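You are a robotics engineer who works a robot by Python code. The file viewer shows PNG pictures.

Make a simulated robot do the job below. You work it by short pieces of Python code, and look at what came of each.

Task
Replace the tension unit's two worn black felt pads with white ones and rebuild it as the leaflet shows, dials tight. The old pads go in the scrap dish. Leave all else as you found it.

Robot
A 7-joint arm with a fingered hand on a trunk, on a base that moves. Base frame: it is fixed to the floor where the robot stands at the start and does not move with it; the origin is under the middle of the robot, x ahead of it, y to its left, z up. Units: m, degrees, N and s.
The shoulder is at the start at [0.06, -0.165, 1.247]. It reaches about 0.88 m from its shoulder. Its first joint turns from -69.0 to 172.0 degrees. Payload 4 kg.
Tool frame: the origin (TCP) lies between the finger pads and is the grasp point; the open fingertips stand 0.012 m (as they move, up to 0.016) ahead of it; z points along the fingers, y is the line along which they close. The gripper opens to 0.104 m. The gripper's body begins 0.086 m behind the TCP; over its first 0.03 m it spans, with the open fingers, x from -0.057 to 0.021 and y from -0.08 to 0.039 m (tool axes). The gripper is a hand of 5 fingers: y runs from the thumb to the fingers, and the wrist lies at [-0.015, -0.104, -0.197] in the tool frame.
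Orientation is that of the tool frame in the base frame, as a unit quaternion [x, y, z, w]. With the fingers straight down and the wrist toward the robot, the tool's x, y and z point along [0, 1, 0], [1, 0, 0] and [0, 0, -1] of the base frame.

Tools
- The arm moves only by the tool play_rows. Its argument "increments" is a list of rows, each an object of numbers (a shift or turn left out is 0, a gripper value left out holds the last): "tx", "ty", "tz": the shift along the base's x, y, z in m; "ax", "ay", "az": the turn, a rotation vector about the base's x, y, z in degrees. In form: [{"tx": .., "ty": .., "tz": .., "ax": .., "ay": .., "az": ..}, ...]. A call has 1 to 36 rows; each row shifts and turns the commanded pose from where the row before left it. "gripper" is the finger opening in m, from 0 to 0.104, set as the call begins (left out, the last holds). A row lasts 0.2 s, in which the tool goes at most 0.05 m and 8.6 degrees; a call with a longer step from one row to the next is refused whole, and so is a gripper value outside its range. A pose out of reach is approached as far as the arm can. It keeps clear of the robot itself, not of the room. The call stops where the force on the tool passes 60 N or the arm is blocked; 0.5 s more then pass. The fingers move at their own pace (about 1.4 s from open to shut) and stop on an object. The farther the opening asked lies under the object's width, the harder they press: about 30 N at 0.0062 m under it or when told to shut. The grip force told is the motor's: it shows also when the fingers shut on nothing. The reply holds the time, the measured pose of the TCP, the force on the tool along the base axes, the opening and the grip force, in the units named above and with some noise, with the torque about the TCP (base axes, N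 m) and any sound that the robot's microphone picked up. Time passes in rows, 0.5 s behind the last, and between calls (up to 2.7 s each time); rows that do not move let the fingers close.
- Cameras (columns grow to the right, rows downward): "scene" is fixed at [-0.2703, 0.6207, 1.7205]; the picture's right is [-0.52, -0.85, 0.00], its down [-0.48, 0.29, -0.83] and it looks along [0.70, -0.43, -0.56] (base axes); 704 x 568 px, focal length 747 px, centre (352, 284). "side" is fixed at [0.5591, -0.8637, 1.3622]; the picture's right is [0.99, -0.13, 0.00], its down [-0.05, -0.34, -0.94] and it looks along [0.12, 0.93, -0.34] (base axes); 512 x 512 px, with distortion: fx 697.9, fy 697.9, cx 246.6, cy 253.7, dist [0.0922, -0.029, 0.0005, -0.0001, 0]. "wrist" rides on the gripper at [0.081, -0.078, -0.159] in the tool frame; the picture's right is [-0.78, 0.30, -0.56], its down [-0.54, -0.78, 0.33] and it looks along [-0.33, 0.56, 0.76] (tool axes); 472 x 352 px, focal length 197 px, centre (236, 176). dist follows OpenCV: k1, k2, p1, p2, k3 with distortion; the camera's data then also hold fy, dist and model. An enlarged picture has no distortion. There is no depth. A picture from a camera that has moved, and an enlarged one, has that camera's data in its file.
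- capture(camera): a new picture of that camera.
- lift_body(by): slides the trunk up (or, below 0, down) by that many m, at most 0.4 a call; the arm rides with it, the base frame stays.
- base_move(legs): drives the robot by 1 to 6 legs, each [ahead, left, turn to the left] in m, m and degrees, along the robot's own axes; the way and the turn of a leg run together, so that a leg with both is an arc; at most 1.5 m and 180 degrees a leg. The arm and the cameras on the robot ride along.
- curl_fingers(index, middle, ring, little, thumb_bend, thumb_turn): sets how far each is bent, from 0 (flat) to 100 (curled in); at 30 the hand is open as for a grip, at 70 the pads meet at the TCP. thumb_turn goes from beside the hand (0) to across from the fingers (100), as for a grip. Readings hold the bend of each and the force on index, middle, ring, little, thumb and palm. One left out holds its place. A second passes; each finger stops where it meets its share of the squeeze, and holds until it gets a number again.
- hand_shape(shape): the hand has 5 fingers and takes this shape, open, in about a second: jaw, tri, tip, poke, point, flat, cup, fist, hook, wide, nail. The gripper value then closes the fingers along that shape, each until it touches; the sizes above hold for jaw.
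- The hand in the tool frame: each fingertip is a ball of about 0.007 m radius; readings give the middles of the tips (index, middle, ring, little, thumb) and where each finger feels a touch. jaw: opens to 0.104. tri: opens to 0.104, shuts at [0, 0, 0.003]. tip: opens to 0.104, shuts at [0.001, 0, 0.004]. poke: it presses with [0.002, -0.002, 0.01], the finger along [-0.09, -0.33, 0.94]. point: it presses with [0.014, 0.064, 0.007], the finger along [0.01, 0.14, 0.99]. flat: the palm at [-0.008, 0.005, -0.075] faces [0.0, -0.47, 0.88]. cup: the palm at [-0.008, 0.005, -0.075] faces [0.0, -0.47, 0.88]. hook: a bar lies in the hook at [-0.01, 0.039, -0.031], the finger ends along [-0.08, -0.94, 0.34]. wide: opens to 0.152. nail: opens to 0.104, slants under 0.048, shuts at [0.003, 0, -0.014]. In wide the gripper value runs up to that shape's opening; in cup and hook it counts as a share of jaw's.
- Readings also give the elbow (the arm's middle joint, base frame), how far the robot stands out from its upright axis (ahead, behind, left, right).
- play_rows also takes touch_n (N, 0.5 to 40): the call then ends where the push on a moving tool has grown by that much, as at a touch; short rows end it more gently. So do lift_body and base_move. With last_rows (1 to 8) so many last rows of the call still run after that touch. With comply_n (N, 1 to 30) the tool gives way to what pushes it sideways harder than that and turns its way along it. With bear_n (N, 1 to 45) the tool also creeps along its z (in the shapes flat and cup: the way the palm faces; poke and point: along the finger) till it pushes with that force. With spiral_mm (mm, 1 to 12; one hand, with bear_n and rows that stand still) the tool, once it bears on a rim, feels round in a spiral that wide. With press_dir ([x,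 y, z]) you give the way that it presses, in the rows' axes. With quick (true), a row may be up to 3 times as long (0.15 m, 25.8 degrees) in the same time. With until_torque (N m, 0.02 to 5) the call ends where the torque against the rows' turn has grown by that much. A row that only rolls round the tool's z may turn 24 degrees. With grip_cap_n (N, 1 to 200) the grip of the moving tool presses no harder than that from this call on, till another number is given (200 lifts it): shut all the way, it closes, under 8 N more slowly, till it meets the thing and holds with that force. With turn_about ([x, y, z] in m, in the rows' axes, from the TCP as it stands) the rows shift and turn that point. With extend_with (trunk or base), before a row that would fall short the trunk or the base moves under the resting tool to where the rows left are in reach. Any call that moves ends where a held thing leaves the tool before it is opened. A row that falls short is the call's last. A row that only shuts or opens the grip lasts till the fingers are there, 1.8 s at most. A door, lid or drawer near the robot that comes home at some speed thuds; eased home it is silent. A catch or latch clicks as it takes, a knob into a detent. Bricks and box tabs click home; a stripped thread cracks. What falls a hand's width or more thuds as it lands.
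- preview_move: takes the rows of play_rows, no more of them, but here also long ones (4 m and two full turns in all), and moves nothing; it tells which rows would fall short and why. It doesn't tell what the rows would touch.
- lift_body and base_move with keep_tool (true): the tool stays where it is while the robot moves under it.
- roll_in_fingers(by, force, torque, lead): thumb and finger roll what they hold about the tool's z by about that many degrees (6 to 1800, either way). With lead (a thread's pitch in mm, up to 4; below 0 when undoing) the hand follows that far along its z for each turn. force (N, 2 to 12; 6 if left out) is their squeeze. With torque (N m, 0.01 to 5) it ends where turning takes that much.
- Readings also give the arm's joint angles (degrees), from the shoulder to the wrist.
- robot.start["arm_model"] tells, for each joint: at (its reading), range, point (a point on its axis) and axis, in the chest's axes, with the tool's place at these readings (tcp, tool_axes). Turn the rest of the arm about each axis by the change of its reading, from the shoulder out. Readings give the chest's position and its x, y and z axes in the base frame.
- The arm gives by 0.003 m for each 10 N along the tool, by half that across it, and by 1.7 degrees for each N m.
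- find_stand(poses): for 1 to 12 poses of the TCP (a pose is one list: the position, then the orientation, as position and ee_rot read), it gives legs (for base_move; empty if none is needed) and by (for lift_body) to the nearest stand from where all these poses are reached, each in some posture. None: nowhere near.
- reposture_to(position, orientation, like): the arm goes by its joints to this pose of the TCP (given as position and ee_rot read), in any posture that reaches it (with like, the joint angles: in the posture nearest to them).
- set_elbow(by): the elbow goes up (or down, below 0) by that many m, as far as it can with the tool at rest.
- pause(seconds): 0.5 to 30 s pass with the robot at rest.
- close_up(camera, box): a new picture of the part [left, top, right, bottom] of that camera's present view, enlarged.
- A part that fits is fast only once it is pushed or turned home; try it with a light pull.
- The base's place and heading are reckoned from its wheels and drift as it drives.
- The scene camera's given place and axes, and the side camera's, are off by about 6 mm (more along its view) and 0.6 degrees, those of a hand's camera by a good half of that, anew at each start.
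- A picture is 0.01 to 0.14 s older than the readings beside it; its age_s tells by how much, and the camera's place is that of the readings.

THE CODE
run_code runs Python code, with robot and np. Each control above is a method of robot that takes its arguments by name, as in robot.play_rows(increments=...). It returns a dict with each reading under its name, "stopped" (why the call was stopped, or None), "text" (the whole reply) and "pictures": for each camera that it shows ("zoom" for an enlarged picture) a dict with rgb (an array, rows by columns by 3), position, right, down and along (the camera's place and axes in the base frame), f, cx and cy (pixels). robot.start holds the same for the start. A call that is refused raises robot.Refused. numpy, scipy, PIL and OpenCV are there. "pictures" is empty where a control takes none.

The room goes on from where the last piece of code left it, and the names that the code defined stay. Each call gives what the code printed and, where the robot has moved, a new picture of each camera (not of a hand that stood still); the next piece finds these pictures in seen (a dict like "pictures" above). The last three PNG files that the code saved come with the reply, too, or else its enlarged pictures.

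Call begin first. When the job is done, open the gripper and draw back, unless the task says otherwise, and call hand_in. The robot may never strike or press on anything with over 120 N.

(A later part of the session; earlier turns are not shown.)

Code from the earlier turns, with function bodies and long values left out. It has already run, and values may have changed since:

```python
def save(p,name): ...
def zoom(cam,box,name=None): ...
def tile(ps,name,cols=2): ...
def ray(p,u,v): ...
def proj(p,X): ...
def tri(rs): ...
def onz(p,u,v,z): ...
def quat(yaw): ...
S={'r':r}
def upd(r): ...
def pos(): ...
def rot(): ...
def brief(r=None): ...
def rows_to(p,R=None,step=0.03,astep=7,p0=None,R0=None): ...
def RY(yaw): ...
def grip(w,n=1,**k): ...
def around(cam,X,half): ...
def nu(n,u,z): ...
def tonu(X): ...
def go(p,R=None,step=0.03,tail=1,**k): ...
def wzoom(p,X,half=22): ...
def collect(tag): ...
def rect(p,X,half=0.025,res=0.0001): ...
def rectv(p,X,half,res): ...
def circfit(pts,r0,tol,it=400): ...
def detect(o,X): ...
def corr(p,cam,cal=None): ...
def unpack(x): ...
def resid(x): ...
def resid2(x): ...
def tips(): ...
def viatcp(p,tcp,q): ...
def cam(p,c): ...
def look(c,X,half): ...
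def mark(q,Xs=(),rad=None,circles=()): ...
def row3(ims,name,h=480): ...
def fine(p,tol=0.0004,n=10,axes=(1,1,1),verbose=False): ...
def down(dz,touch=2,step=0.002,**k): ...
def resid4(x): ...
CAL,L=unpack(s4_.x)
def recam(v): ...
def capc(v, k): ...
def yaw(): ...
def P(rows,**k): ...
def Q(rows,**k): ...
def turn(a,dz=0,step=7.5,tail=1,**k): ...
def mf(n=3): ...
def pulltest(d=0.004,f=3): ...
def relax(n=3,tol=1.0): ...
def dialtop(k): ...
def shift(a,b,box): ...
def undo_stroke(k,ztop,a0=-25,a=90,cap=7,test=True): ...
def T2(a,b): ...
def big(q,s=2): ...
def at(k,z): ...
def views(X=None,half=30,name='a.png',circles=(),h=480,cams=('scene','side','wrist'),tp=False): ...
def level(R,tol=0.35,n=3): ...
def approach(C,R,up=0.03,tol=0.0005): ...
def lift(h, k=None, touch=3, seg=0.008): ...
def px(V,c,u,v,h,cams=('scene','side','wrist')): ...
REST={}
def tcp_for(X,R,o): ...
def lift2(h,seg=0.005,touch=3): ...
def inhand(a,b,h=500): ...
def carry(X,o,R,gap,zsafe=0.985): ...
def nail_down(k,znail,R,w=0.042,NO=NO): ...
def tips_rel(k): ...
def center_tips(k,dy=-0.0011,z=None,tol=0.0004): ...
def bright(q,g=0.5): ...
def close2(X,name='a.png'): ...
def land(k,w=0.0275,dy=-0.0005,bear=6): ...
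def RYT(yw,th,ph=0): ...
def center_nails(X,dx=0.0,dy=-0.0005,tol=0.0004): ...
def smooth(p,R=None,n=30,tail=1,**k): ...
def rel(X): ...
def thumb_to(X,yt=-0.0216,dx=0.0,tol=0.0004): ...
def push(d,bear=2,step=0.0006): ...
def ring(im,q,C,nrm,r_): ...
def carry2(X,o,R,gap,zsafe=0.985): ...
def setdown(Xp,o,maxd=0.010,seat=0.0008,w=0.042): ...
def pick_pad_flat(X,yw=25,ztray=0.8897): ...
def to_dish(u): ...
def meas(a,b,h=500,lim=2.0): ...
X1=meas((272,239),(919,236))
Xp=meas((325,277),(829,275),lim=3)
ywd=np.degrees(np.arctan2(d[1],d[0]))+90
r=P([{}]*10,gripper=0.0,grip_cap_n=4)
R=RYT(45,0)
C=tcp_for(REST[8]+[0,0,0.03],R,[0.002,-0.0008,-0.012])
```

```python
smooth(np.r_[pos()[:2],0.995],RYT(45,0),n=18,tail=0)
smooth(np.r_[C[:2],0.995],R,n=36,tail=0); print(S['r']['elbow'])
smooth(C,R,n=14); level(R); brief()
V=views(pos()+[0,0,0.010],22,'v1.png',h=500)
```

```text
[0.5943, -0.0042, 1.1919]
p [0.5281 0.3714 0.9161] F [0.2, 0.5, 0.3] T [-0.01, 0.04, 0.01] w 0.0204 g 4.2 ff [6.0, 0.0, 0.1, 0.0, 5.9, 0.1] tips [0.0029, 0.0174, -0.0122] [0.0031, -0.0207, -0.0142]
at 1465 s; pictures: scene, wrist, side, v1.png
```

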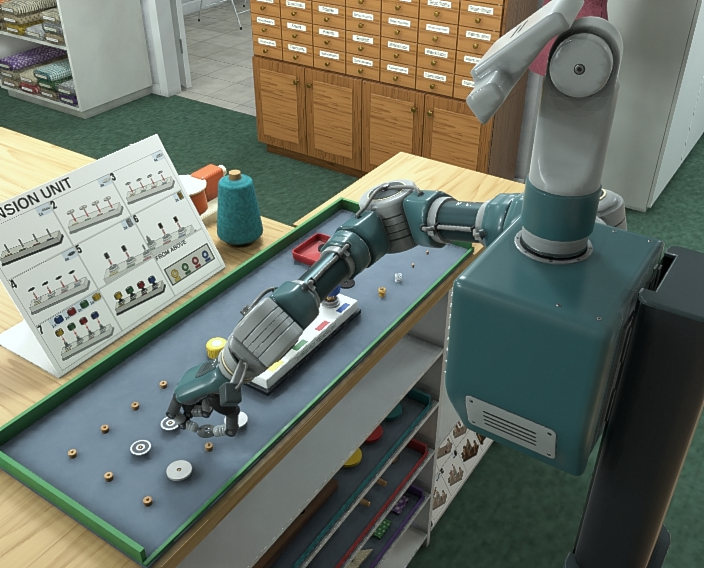

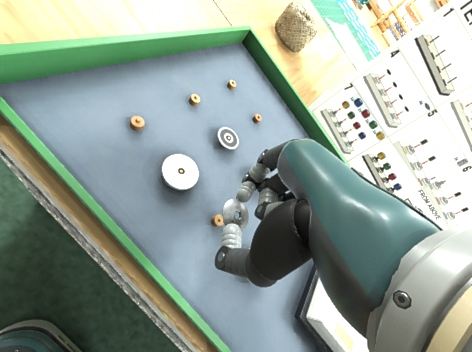

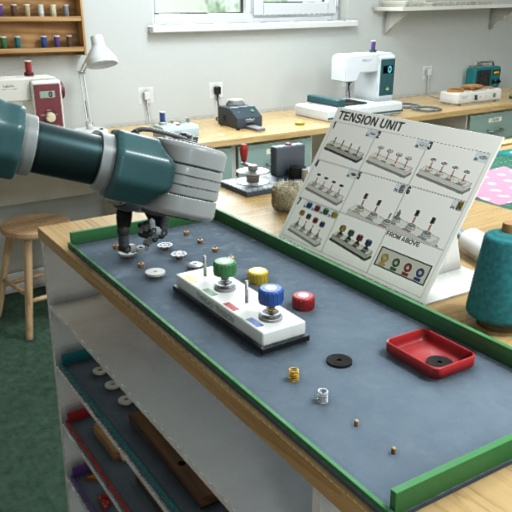

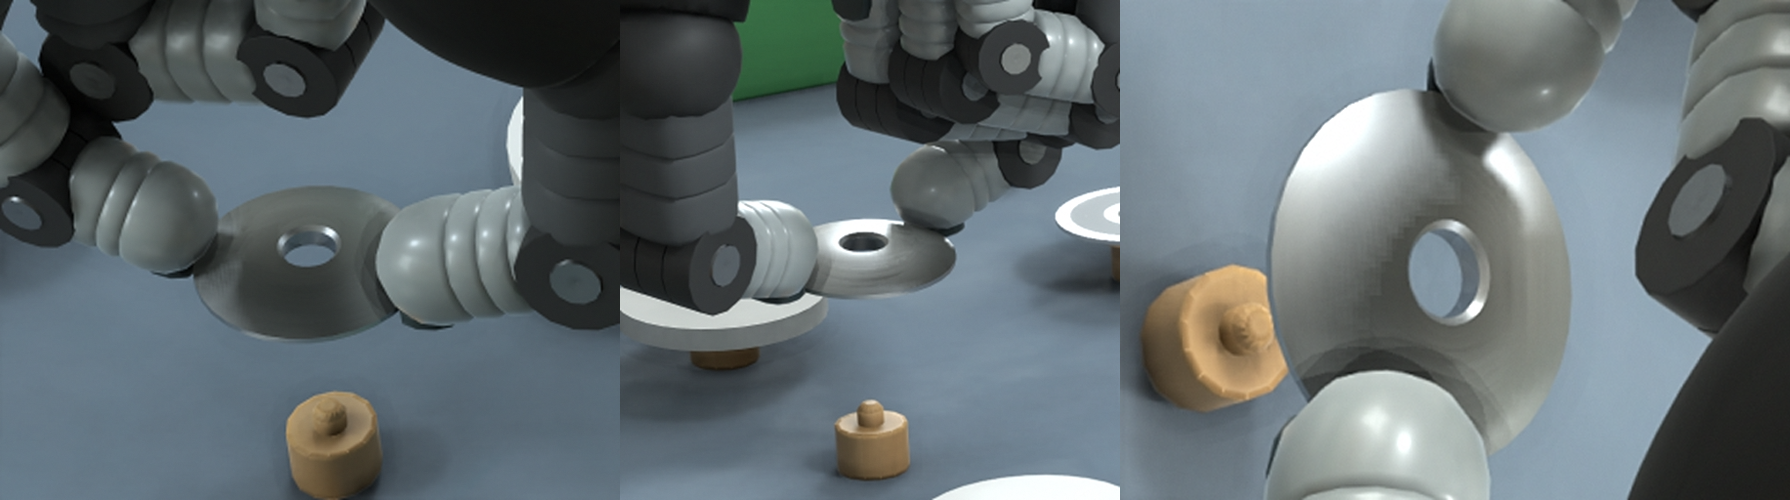

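```python
from scipy.optimize import least_squares
def fitdisc(pts,r,X0,h=500,VV=None):
    VV=VV or V
    rays=[(c,ray(*px(VV,c,u,v,h))) for c in pts for (u,v) in pts[c]]
    def res(p):
        n=np.array([p[3],p[4],1.0]); n/=np.linalg.norm(n); out=[]
        for c,(o,d) in rays:
            sh=np.r_[p[5:7],0] if c=='wrist' else np.zeros(3)
            t=((p[:3]+sh-o)@n)/(d@n); q=o+t*d-(p[:3]+sh); rad=q/np.linalg.norm(q)
            w=abs(d@n)/np.sqrt((d@n)**2+(d@rad)**2)
            out.append((np.linalg.norm(q)-r)*1000*w)
        return np.r_[out,p[5:7]*100]
    s=least_squares(res,np.r_[X0,0,0,0,0],x_scale=[1e-3]*3+[0.1]*2+[1e-3]*2)
    n=np.r_[s.x[3:5],1]; n/=np.linalg.norm(n); nt=rot().inv().apply(n); o=rot().inv().apply(s.x[:3]-pos())
    print('centre',s.x[:3].round(4),'tool',(o*1000).round(2),'n',n.round(3),'tilt',np.degrees(np.arccos(n[2])).round(1),'n tool',nt.round(3),'rms',np.sqrt(np.mean(s.fun**2)).round(2),'wshift',(s.x[5:7]*1000).round(2))
    return s.x[:3],n
c,n=fitdisc({'scene':[(196,280),(215,315),(260,335),(310,339),(360,329),(225,215),(270,192),(320,186),(370,193)],
 'wrist':[(1272,230),(1290,150),(1330,110),(1380,90),(1290,370),(1275,300),(1570,270),(1560,380),(1530,170),(1500,450)],
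 'side':[(955,258),(940,282),(900,293),(850,296),(815,292)]},0.015,pos()+[0,0,0.009])
o=inhand((309,246),(863,242))
```

```text
centre [0.5274 0.3714 0.9253] tool [ 0.46 -0.47 -9.17] n [ 0.023 -0.072  0.997] tilt 4.3 n tool [-0.068 -0.036 -0.997] rms 0.23 wshift [-2.66 -0.89]
in hand [  0.6   -0.56 -12.18] err 0.02
at 1465 s; pictures: none, as the robot has not moved
```

```python
R=RYT(45,3.5)
C=tcp_for(REST[8]+[0,0,0.0065],R,o)
smooth(C+[0,0,0.004],R,n=8); level(R); fine(tcp_for(REST[8]+[0,0,0.0065],rot(),o),tol=0.0005,verbose=True)
V=views(REST[8]+[0,0,0.004],20,'v1.png',h=500)
```

```text
fine 9 [-0.1   0.21  0.71]
at 1472 s; pictures: scene, wrist, side, v1.png
```

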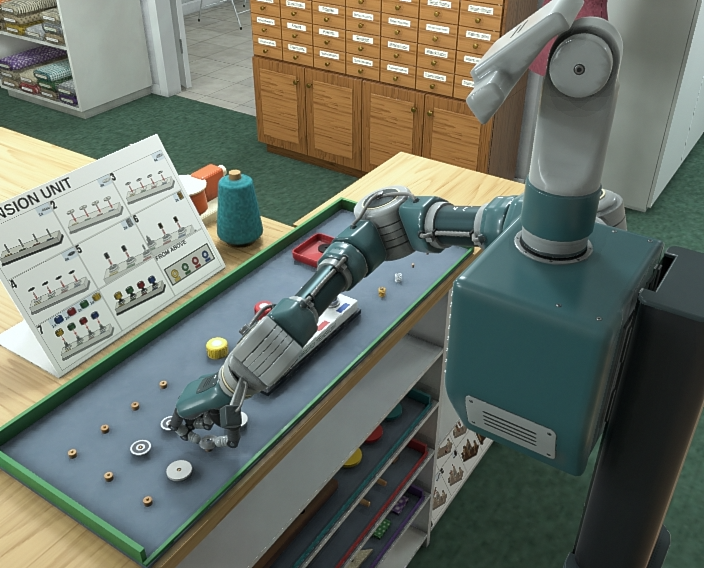

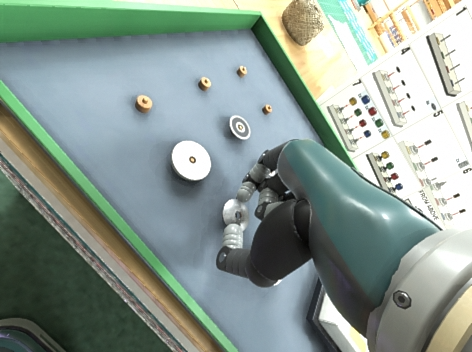

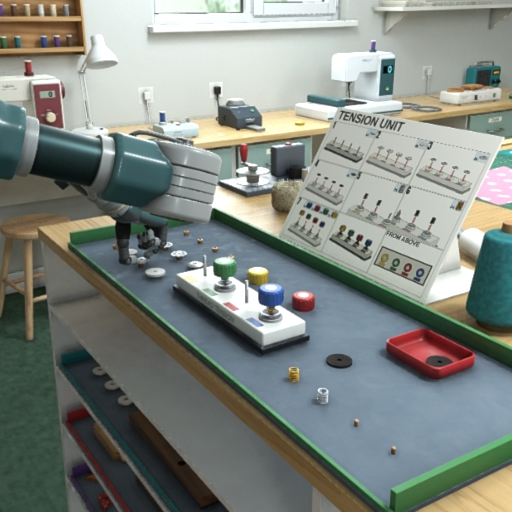

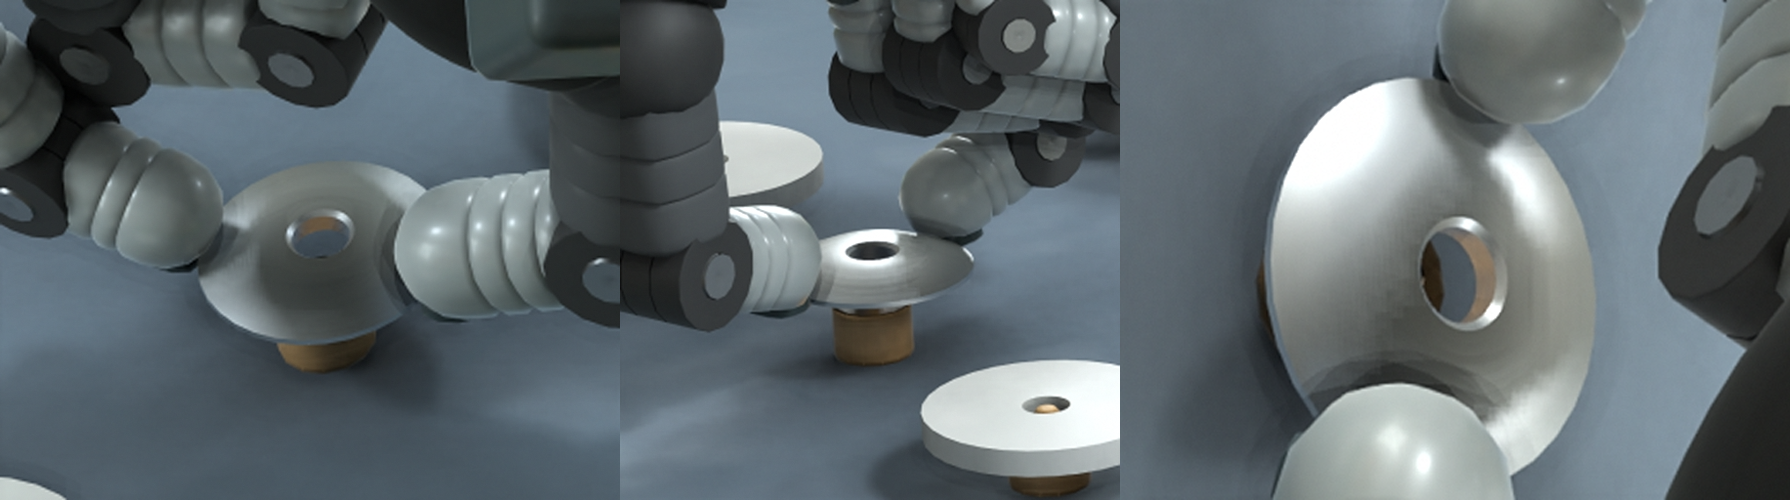

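```python
Xh=meas((320,234),(872,250)); print((Xh-REST[8])*1000)
o=rot().inv().apply(Xh-pos()); print(o*1000)
if np.linalg.norm((Xh-REST[8])[:2])<0.0008:
    print(setdown(REST[8],o)); brief()
V=views(REST[8],20,'v1.png',h=500)
```

```text
X [0.5275 0.3712 0.9052] err 0.11
[ 0.3743 -1.1322  5.0214]
[ -0.2049  -1.0172 -11.3704]
at 1472 s; pictures: v1.png
```

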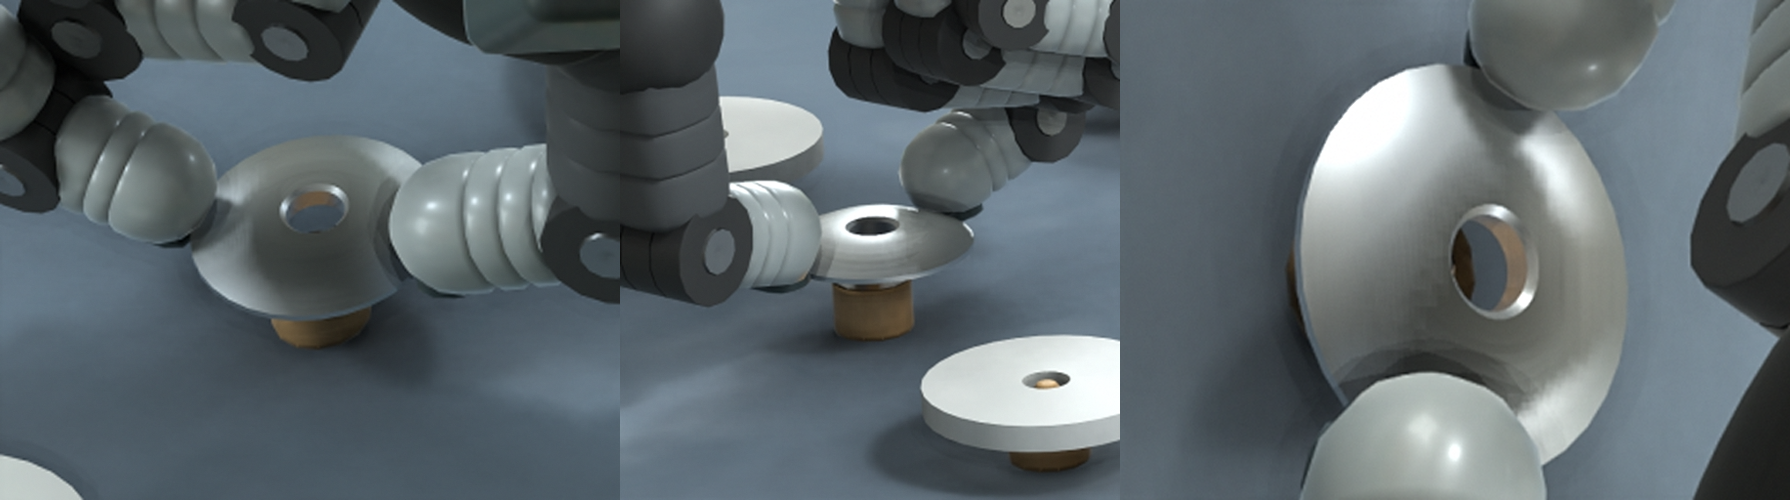

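```python
fine(tcp_for(REST[8]+[0,0,0.005],rot(),o),tol=0.0004,verbose=True,axes=(1,1,0))
print(setdown(REST[8],o)); brief()
V=views(REST[8],20,'v1.png',h=500)
```

```text
fine 5 [ 0.33 -0.17  0.28]
rel [-0.4676 -0.9148  0.618 ] [-0.41 -0.11  0.8 ] True
True
p [0.5292 0.3717 0.9058] F [0.2, 0.2, -0.1] T [0.0, 0.0, 0.01] w 0.0421 g 0.1 ff [0.1, 0.0, 0.1, 0.0, 0.0, 0.0] tips [0.0009, 0.028, -0.0139] [0.0017, -0.0288, -0.0151]
at 1481 s; pictures: scene, wrist, side, b.png, v1.png
```

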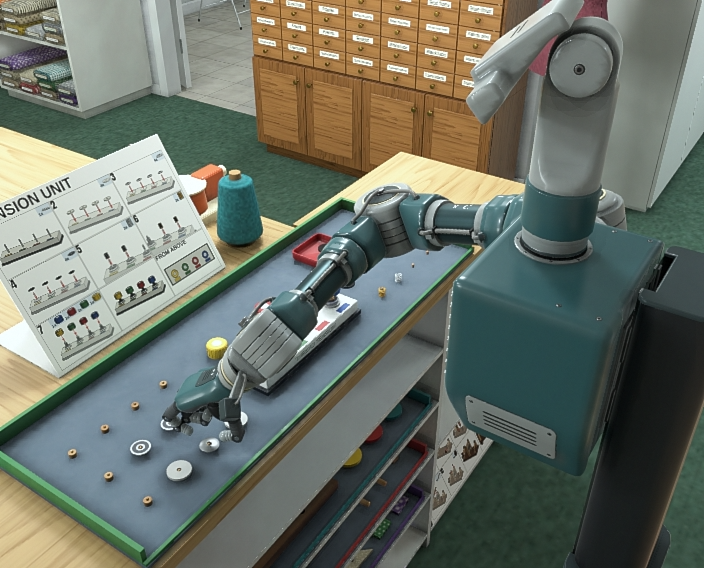

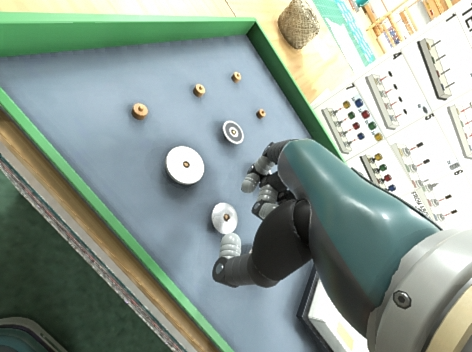

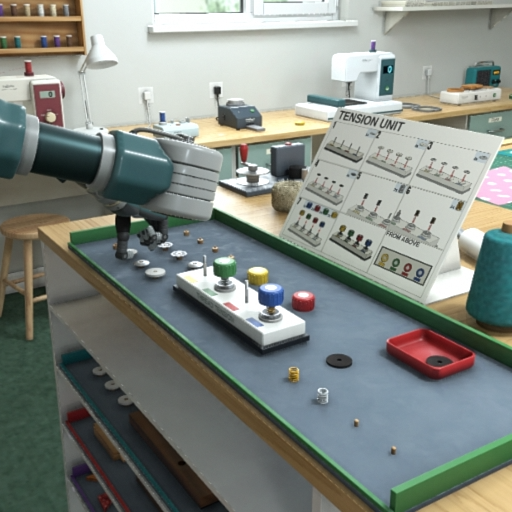

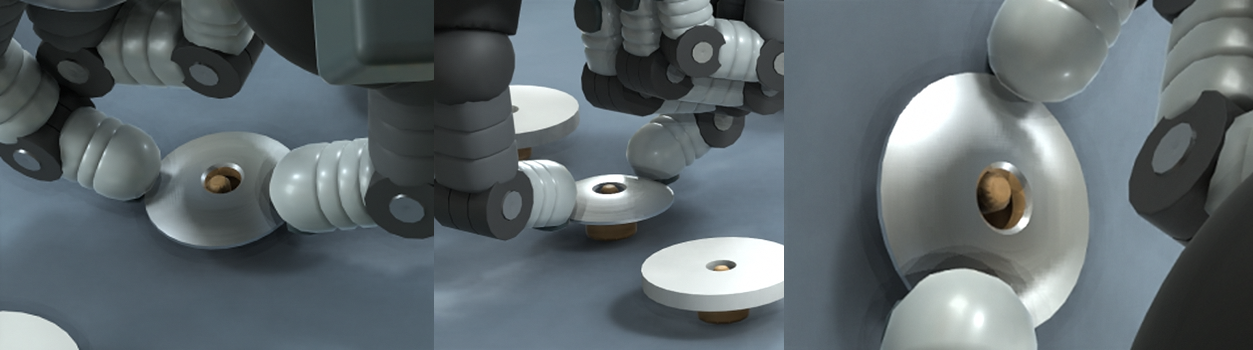

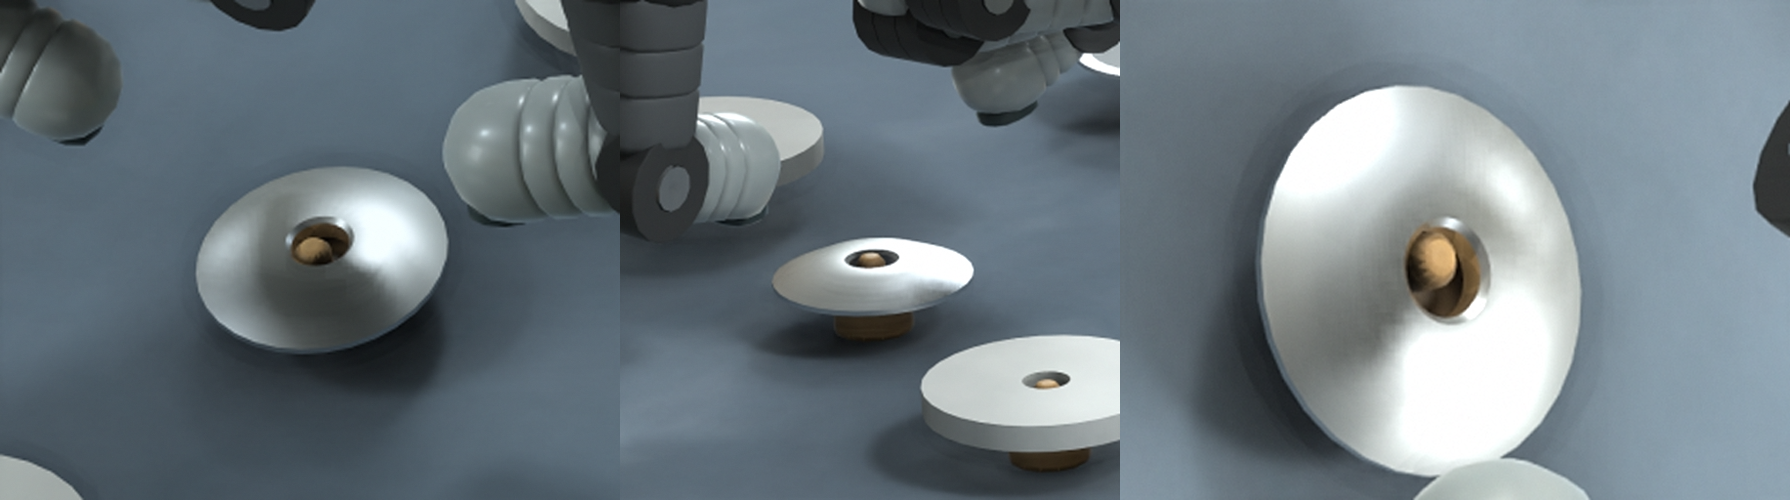

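```python
D={}
D['Rlow']=meas((320,240),(872,259))
smooth(np.r_[pos()[:2],0.995],n=12,tail=0)
R=RYT(20,0)
smooth(np.r_[Xp[:2]+[0,-0.002],0.995],R,n=36); print(S['r']['elbow'])
V=views(Xp,24,'v1.png',h=500)
```

```text
X [0.5272 0.3711 0.8999] err 0.1
Traceback (most recent call last):
  File "code109", line 5, in <module>
    smooth(np.r_[Xp[:2]+[0,-0.002],0.995],R,n=36); print(S['r']['elbow'])
    ~~~~~~^^^^^^^^^^^^^^^^^^^^^^^^^^^^^^^^^^^^^^^
  File "code67", line 5, in smooth
    return P([dict(tx=d[0]*x,ty=d[1]*x,tz=d[2]*x,ax=a[0]*x,ay=a[1]*x,az=a[2]*x) for x in s]+[{}]*tail,**k)
  File "code19", line 2, in P
    def P(rows,**k): return upd(robot.play_rows(increments=rows,**k))
                                ~~~~~~~~~~~~~~~^^^^^^^^^^^^^^^^^^^^^
Refused: the rows must be a list of 1 to 36 entries
at 1484 s; pictures: scene, wrist, side
```

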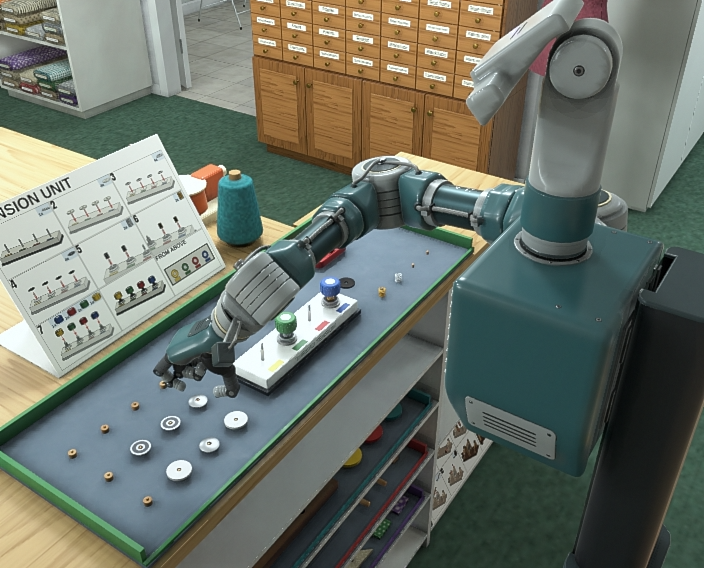

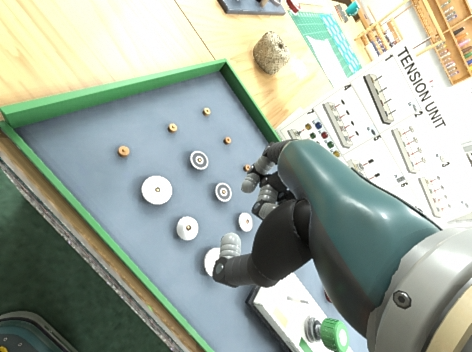

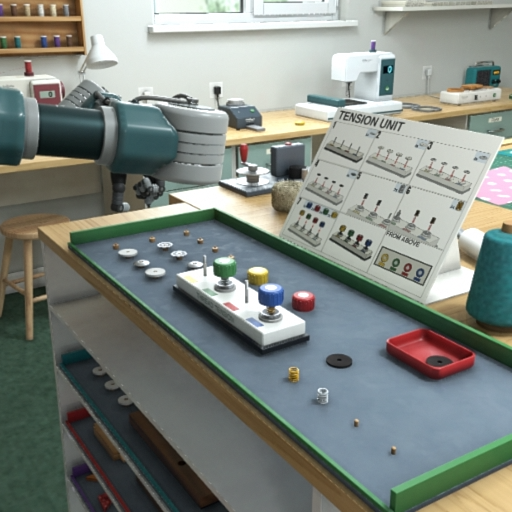

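```python
smooth(np.r_[Xp[:2]+[0,-0.002],0.995],R,n=30); print(S['r']['elbow'])
V=views(Xp,24,'v1.png',h=500)
```

```text
[0.4882, -0.3291, 1.2271]
at 1490 s; pictures: scene, wrist, side, v1.png
```

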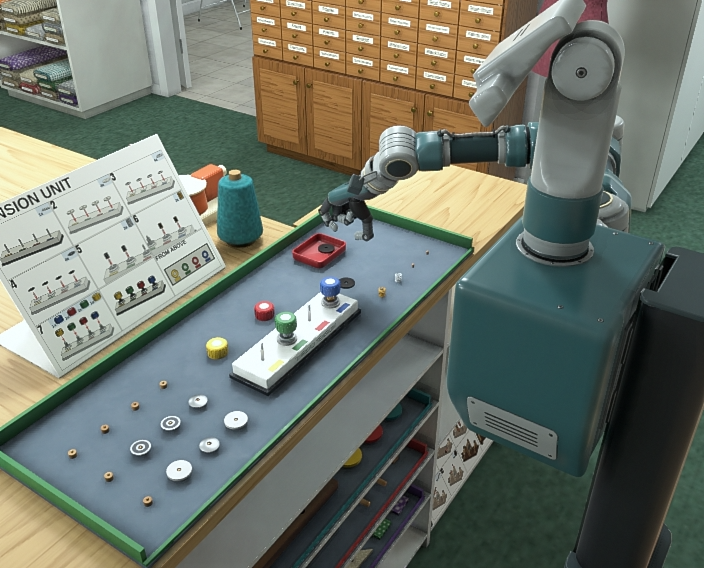

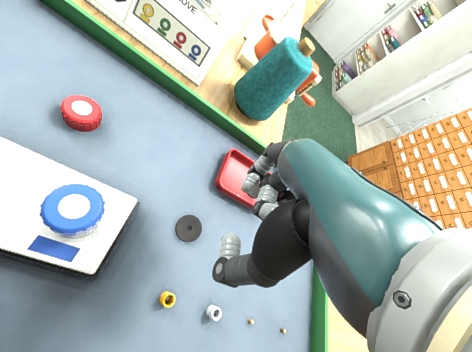

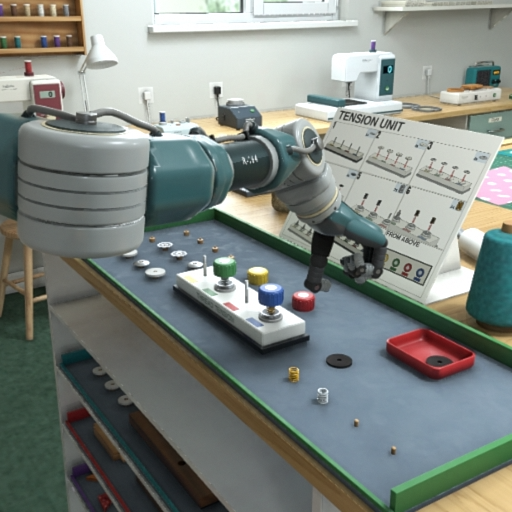

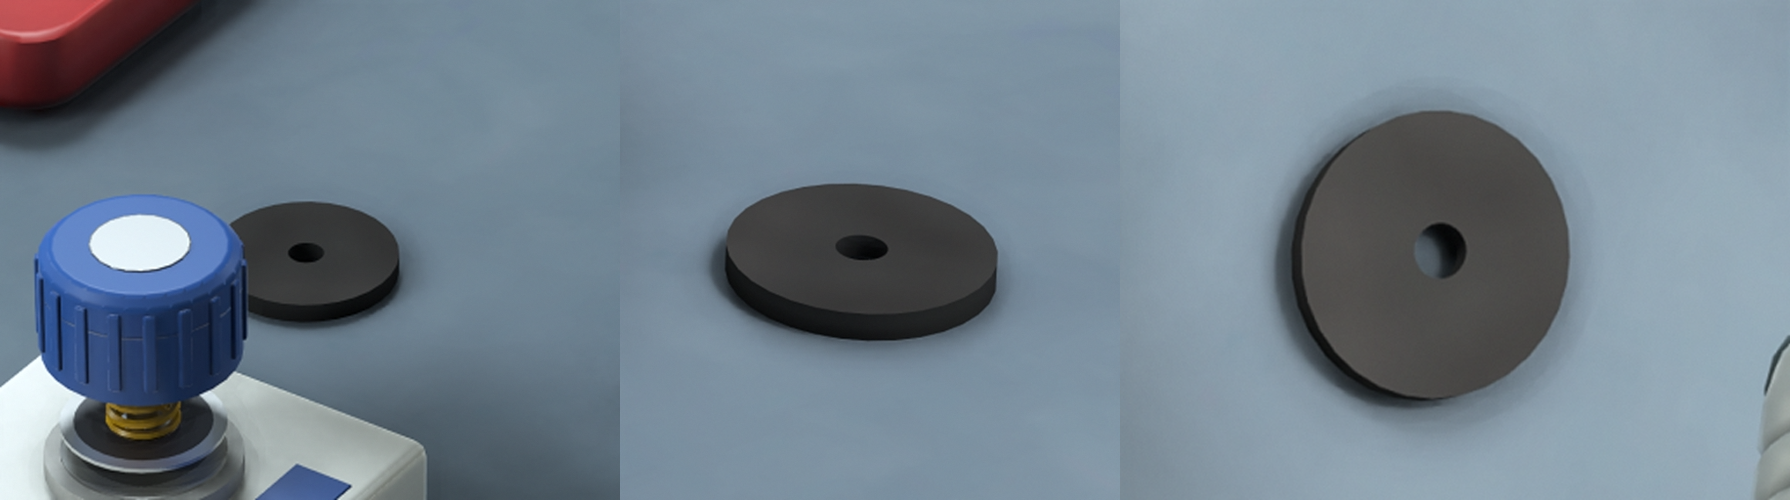

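```python
Xp=meas((306,253),(861,247))
pick_pad_flat(Xp,yw=20)
V=views(None,26,'v1.png',h=450)
Vd=views(nu(0.809,-0.436,0.895),55,'v0.png',h=450,circles=())
```

```text
X [ 0.7935 -0.0411  0.8937] err 0.4
p [ 0.7946 -0.0425  0.8796] F [0.8, -0.6, 3.3] T [-0.02, 0.04, 0.08] w 0.0459 g 0.1 ff [0.8, 0.0, 0.1, 0.0, 3.0, 0.1] tips [0.0009, 0.03, -0.0139] [0.0014, -0.0312, -0.015]
p [ 0.794  -0.0419  0.8804] F [-1.8, -0.1, 3.8] T [0.0, 0.02, 0.02] w 0.0304 g 4.9 ff [5.7, 0.1, 0.1, 0.0, 7.3, 0.0] tips [0.002, 0.0226, -0.0146] [0.0023, -0.0255, -0.0152]
[[-0.0006, 0.017, -0.0096], None, None, None, [-0.0013, -0.0192, -0.008]]
p [ 0.7955 -0.0413  0.8888] F [-0.2, -0.2, -0.1] T [0.0, 0.02, -0.02] w 0.0304 g 3.4 ff [3.8, 0.0, 0.1, 0.0, 3.6, 0.0] tips [0.002, 0.0226, -0.0146] [0.0019, -0.0233, -0.0144]
at 1509 s; pictures: scene, wrist, side, v1.png, v0.png
```

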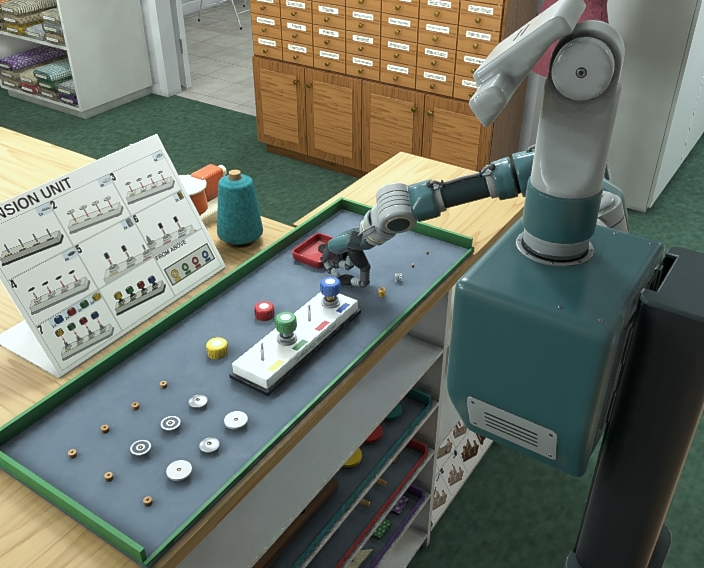

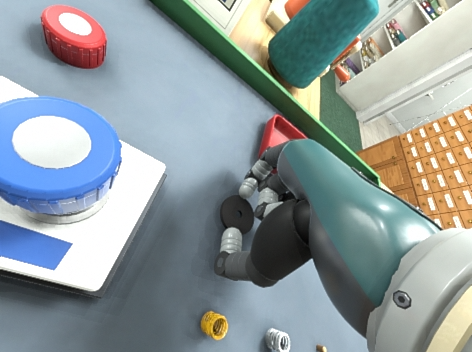

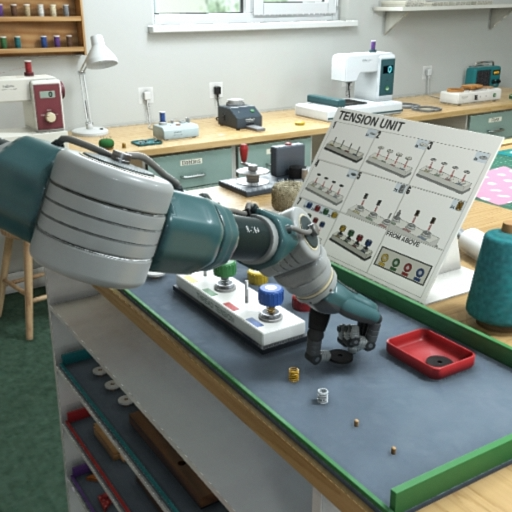

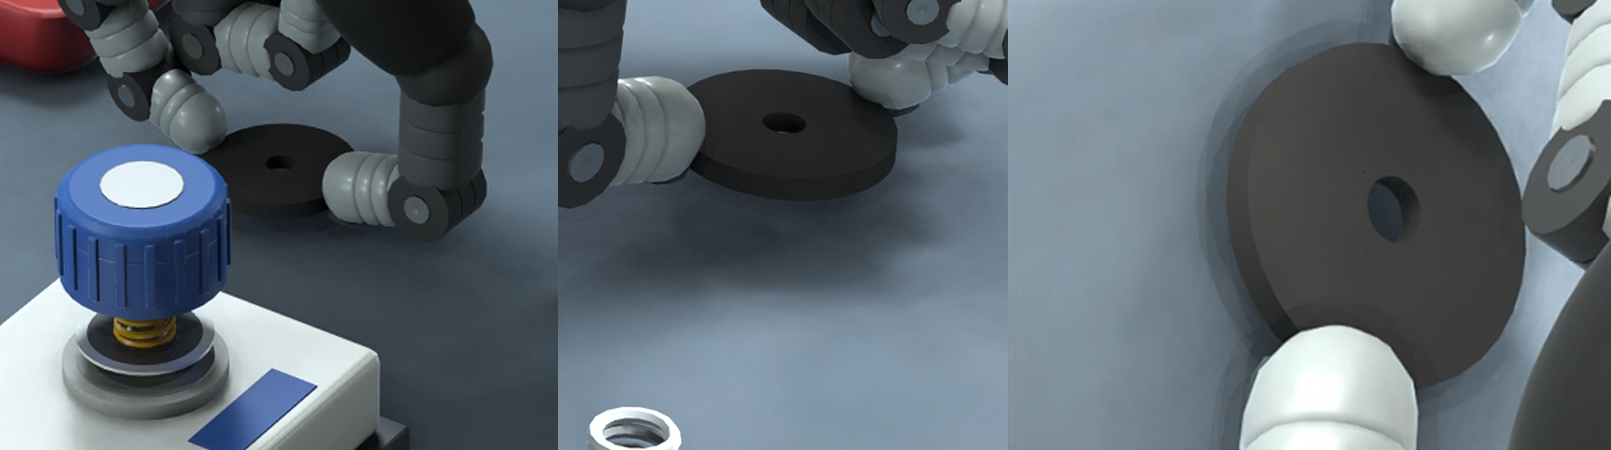

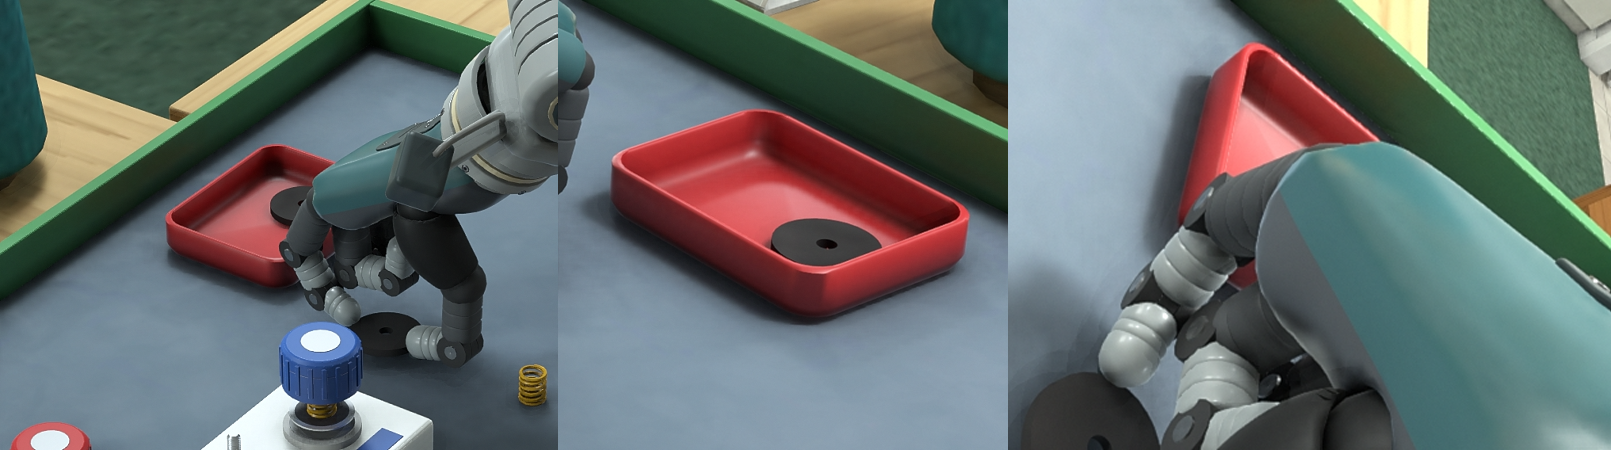

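```python
to_dish(-0.416)
smooth(np.r_[pos()[:2],0.995],n=8,tail=0)
R=RYT(45,0); C=tcp_for(np.r_[L['W1'][:2],1.0],R,[0.002,-0.0008,-0.008])
smooth(np.r_[C[:2],0.995],R,n=34); print(S['r']['elbow'])
Vd=views(nu(0.809,-0.436,0.895),50,'v0.png',h=450,cams=('scene','side'))
V=views(L['W1'],24,'v1.png',h=500)
```

```text
p [ 0.9111 -0.0364  0.9066] F [0.3, -0.5, -0.2] T [-0.02, -0.01, 0.0] w 0.0301 g 3.2 ff [3.7, 0.0, 0.0, 0.1, 3.7, 0.0] tips [0.002, 0.0226, -0.0146] [0.0019, -0.0233, -0.0144]
[0.6045, -0.0673, 1.1904]
at 1530 s; pictures: scene, wrist, side, v0.png, v1.png
```

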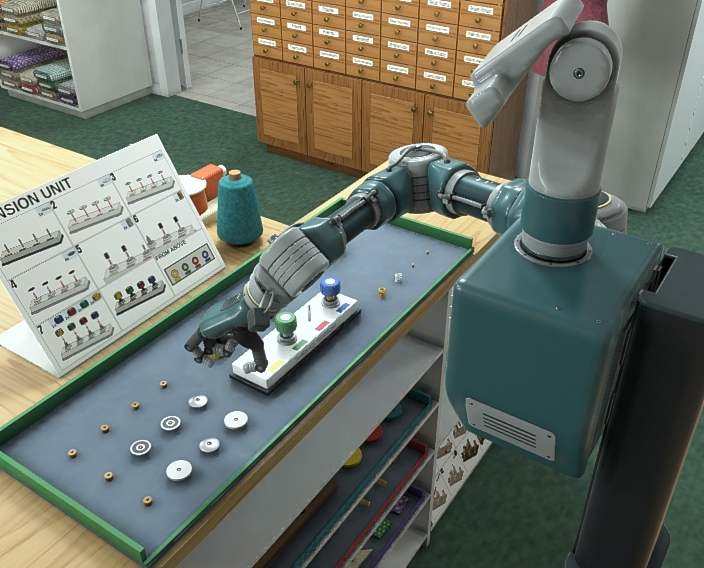

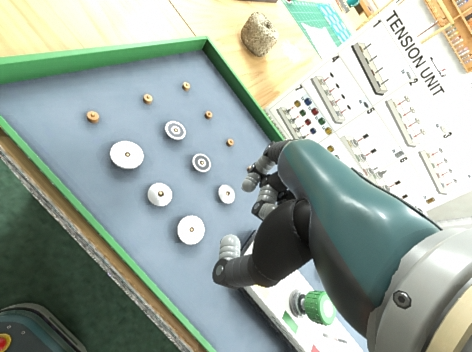

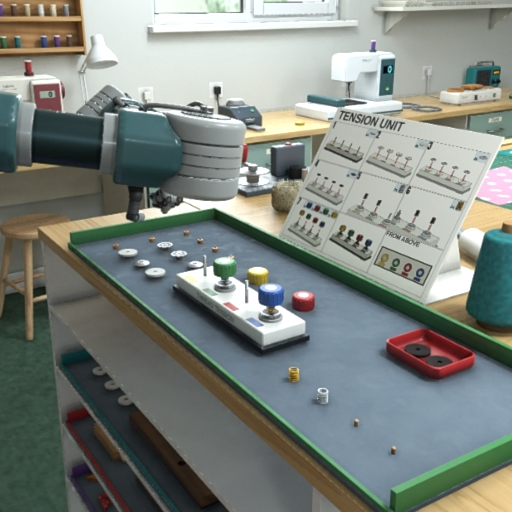

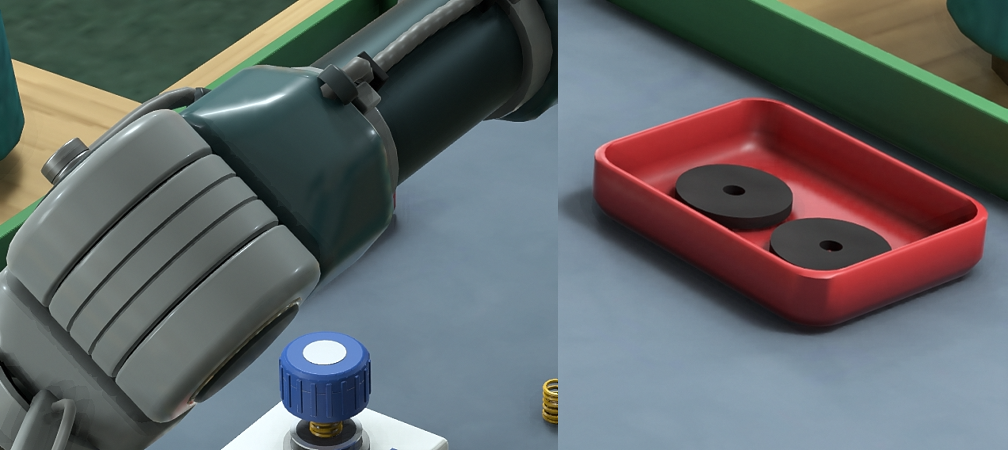

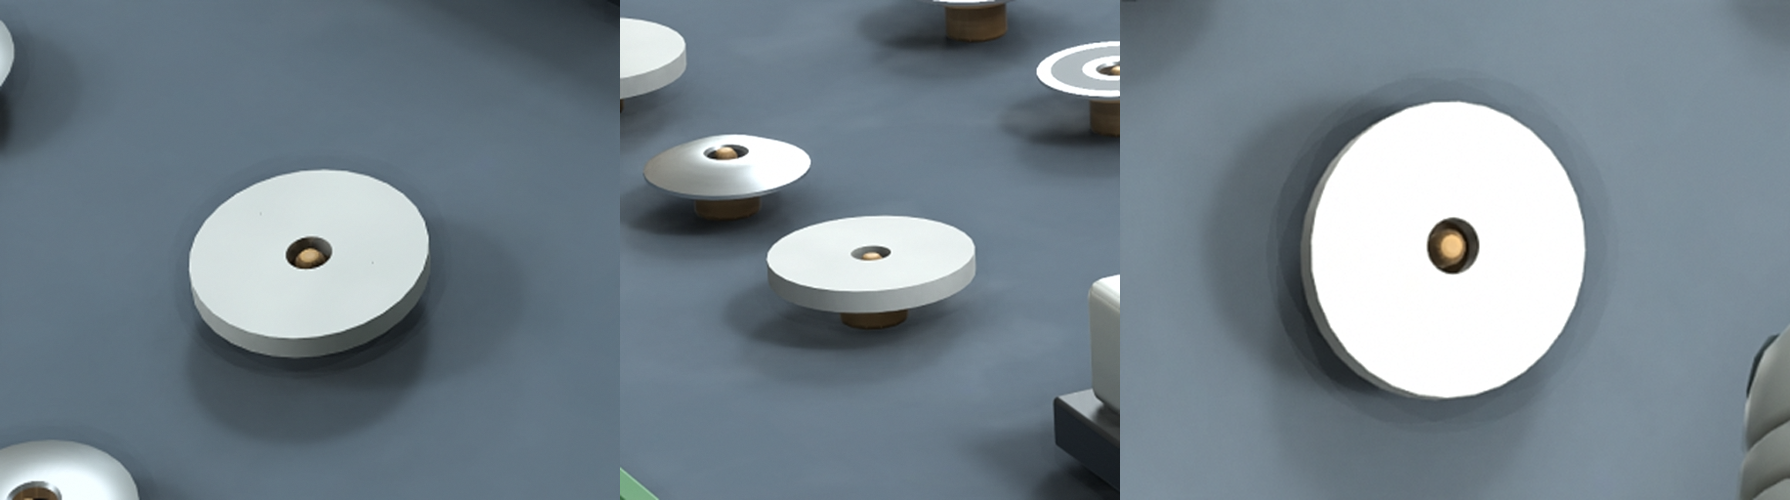

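```python
W1=meas((309,253),(871,253))
def nail_at(X,ztcp,R,w,dx=0.0003,dy=-0.0005):
    C=tcp_for(np.r_[X[:2],ztcp+0.008],R,[0.002,-0.0008,-0.008]); C[2]=ztcp
    if pos()[2]<0.98: smooth(np.r_[pos()[:2],0.992],n=10,tail=0)
    if np.linalg.norm(pos()[:2]-C[:2])>0.01: smooth(np.r_[C[:2],0.992],R,n=int(np.clip(np.linalg.norm(pos()[:2]-C[:2])/0.012,12,34)),tail=0)
    grip(w)
    if S['r']['elbow'][2]<1.24: upd(robot.set_elbow(by=1.28-S['r']['elbow'][2]))
    smooth(C+[0,0,0.016],R,n=14); level(R); center_nails(X,dx=dx,dy=dy)
    r=down(pos()[2]-ztcp-0.001,2,0.0015)
    if r['stopped']: print('STOP'); brief(); return False
    center_nails(X,dx=dx,dy=dy); fine(np.r_[pos()[:2],ztcp],tol=0.0003,n=5,axes=(0,0,1)); print(rel(X),pos()); return True
ok=nail_at(W1,W1[2]-0.0135,RYT(45,0),0.047)
V=views(W1,28,'v1.png',h=500)
```

```text
X [0.5515 0.3156 0.9005] err 0.08
[array([ 0.6, 30.9,  0.2]), array([ -0. , -32.1,  -0.5])] [0.5516 0.3158 0.8868]
at 1553 s; pictures: scene, wrist, side, v1.png
```

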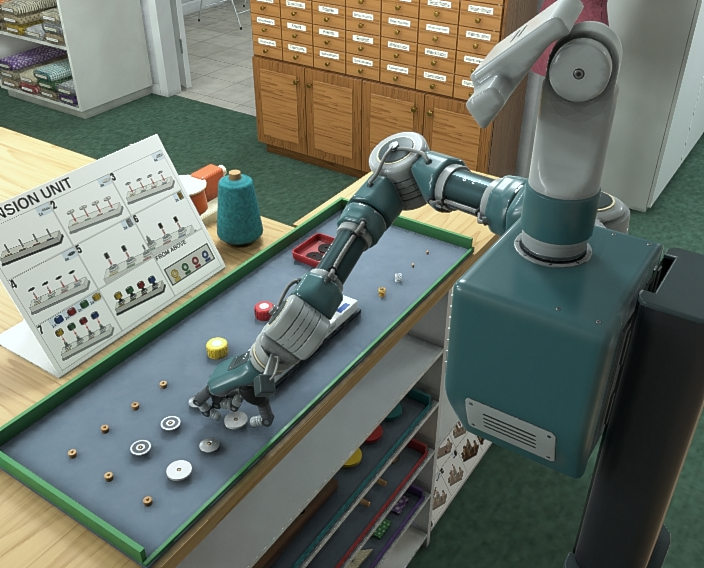

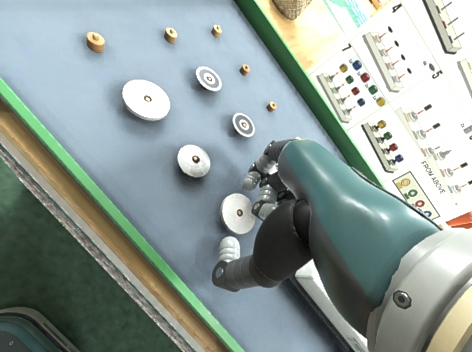

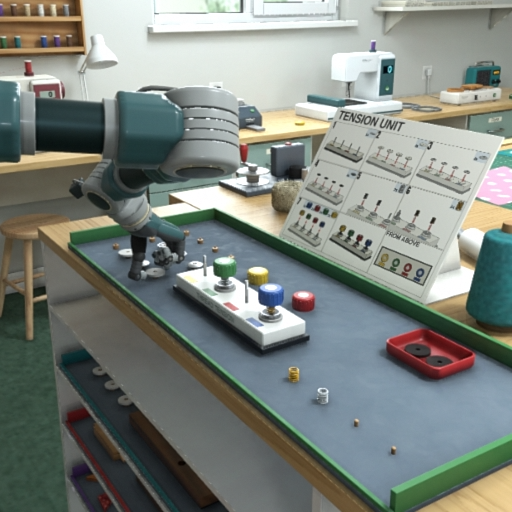

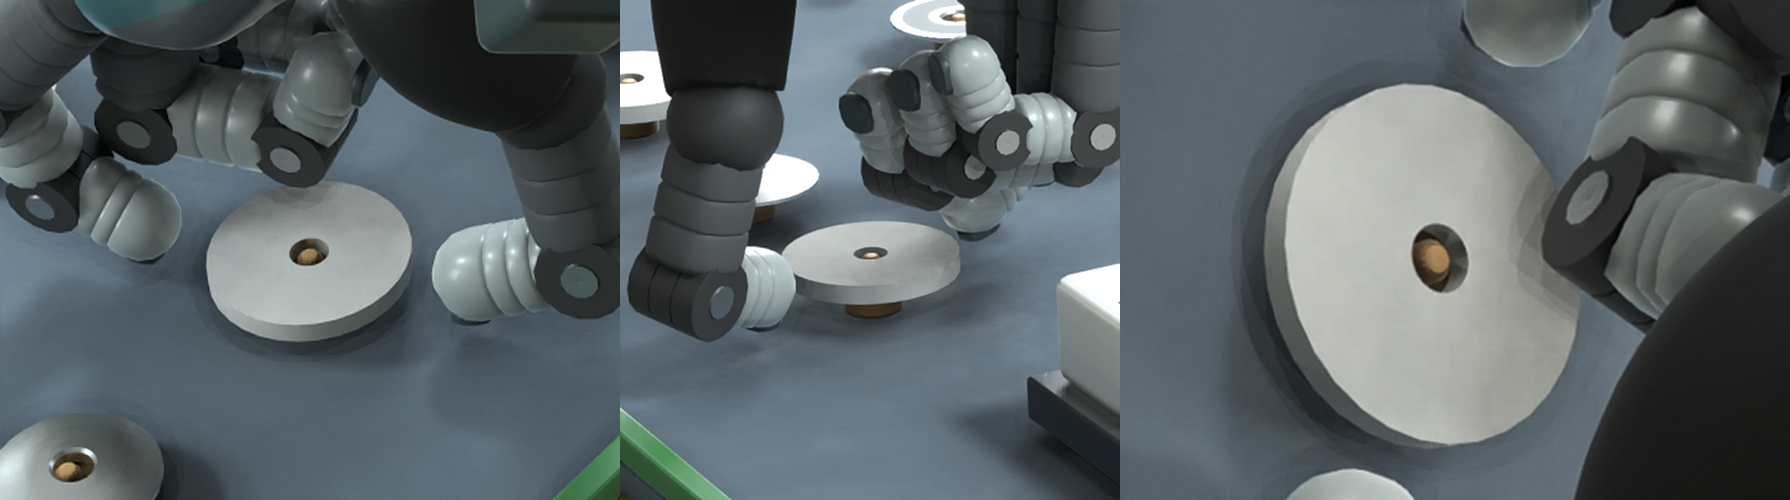

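```python
center_nails(W1,dx=0.0013,dy=-0.0002); fine(np.r_[pos()[:2],W1[2]-0.0130],tol=0.0003,n=5,axes=(0,0,1)); print(rel(W1),pos())
r=P([{}]*10,gripper=0.0,grip_cap_n=5); brief(); print(S['r'].get('touch'))
V=views(W1,26,'v0.png',h=500)
P([{'tz':0.001}]*6+[{'tz':0.003}]*5+[{}]); brief()
V=views(pos()+[0,0,0.012],24,'v1.png',h=500)
```

```text
[array([-2.7, 31.8, -0.4]), array([ -3.3, -31.2,  -1.1])] [0.5545 0.3141 0.8874]
p [0.553  0.3143 0.887 ] F [-0.2, -0.8, 3.6] T [-0.03, 0.01, 0.01] w 0.0268 g 4.7 ff [5.7, 0.0, 0.1, 0.0, 6.4, 0.0] tips [0.0028, 0.0196, -0.014] [0.0021, -0.0232, -0.0136]
[[0.002, 0.0143, -0.0135], None, None, None, [-0.0006, -0.0179, -0.0077]]
p [0.5524 0.3142 0.908 ] F [-0.3, 0.4, -0.7] T [-0.03, 0.01, -0.03] w 0.0263 g 4.9 ff [6.2, 0.0, 0.1, 0.0, 6.4, 0.0] tips [0.0023, 0.0195, -0.0128] [0.0021, -0.0232, -0.0136]
at 1561 s; pictures: scene, wrist, side, v0.png, v1.png
```

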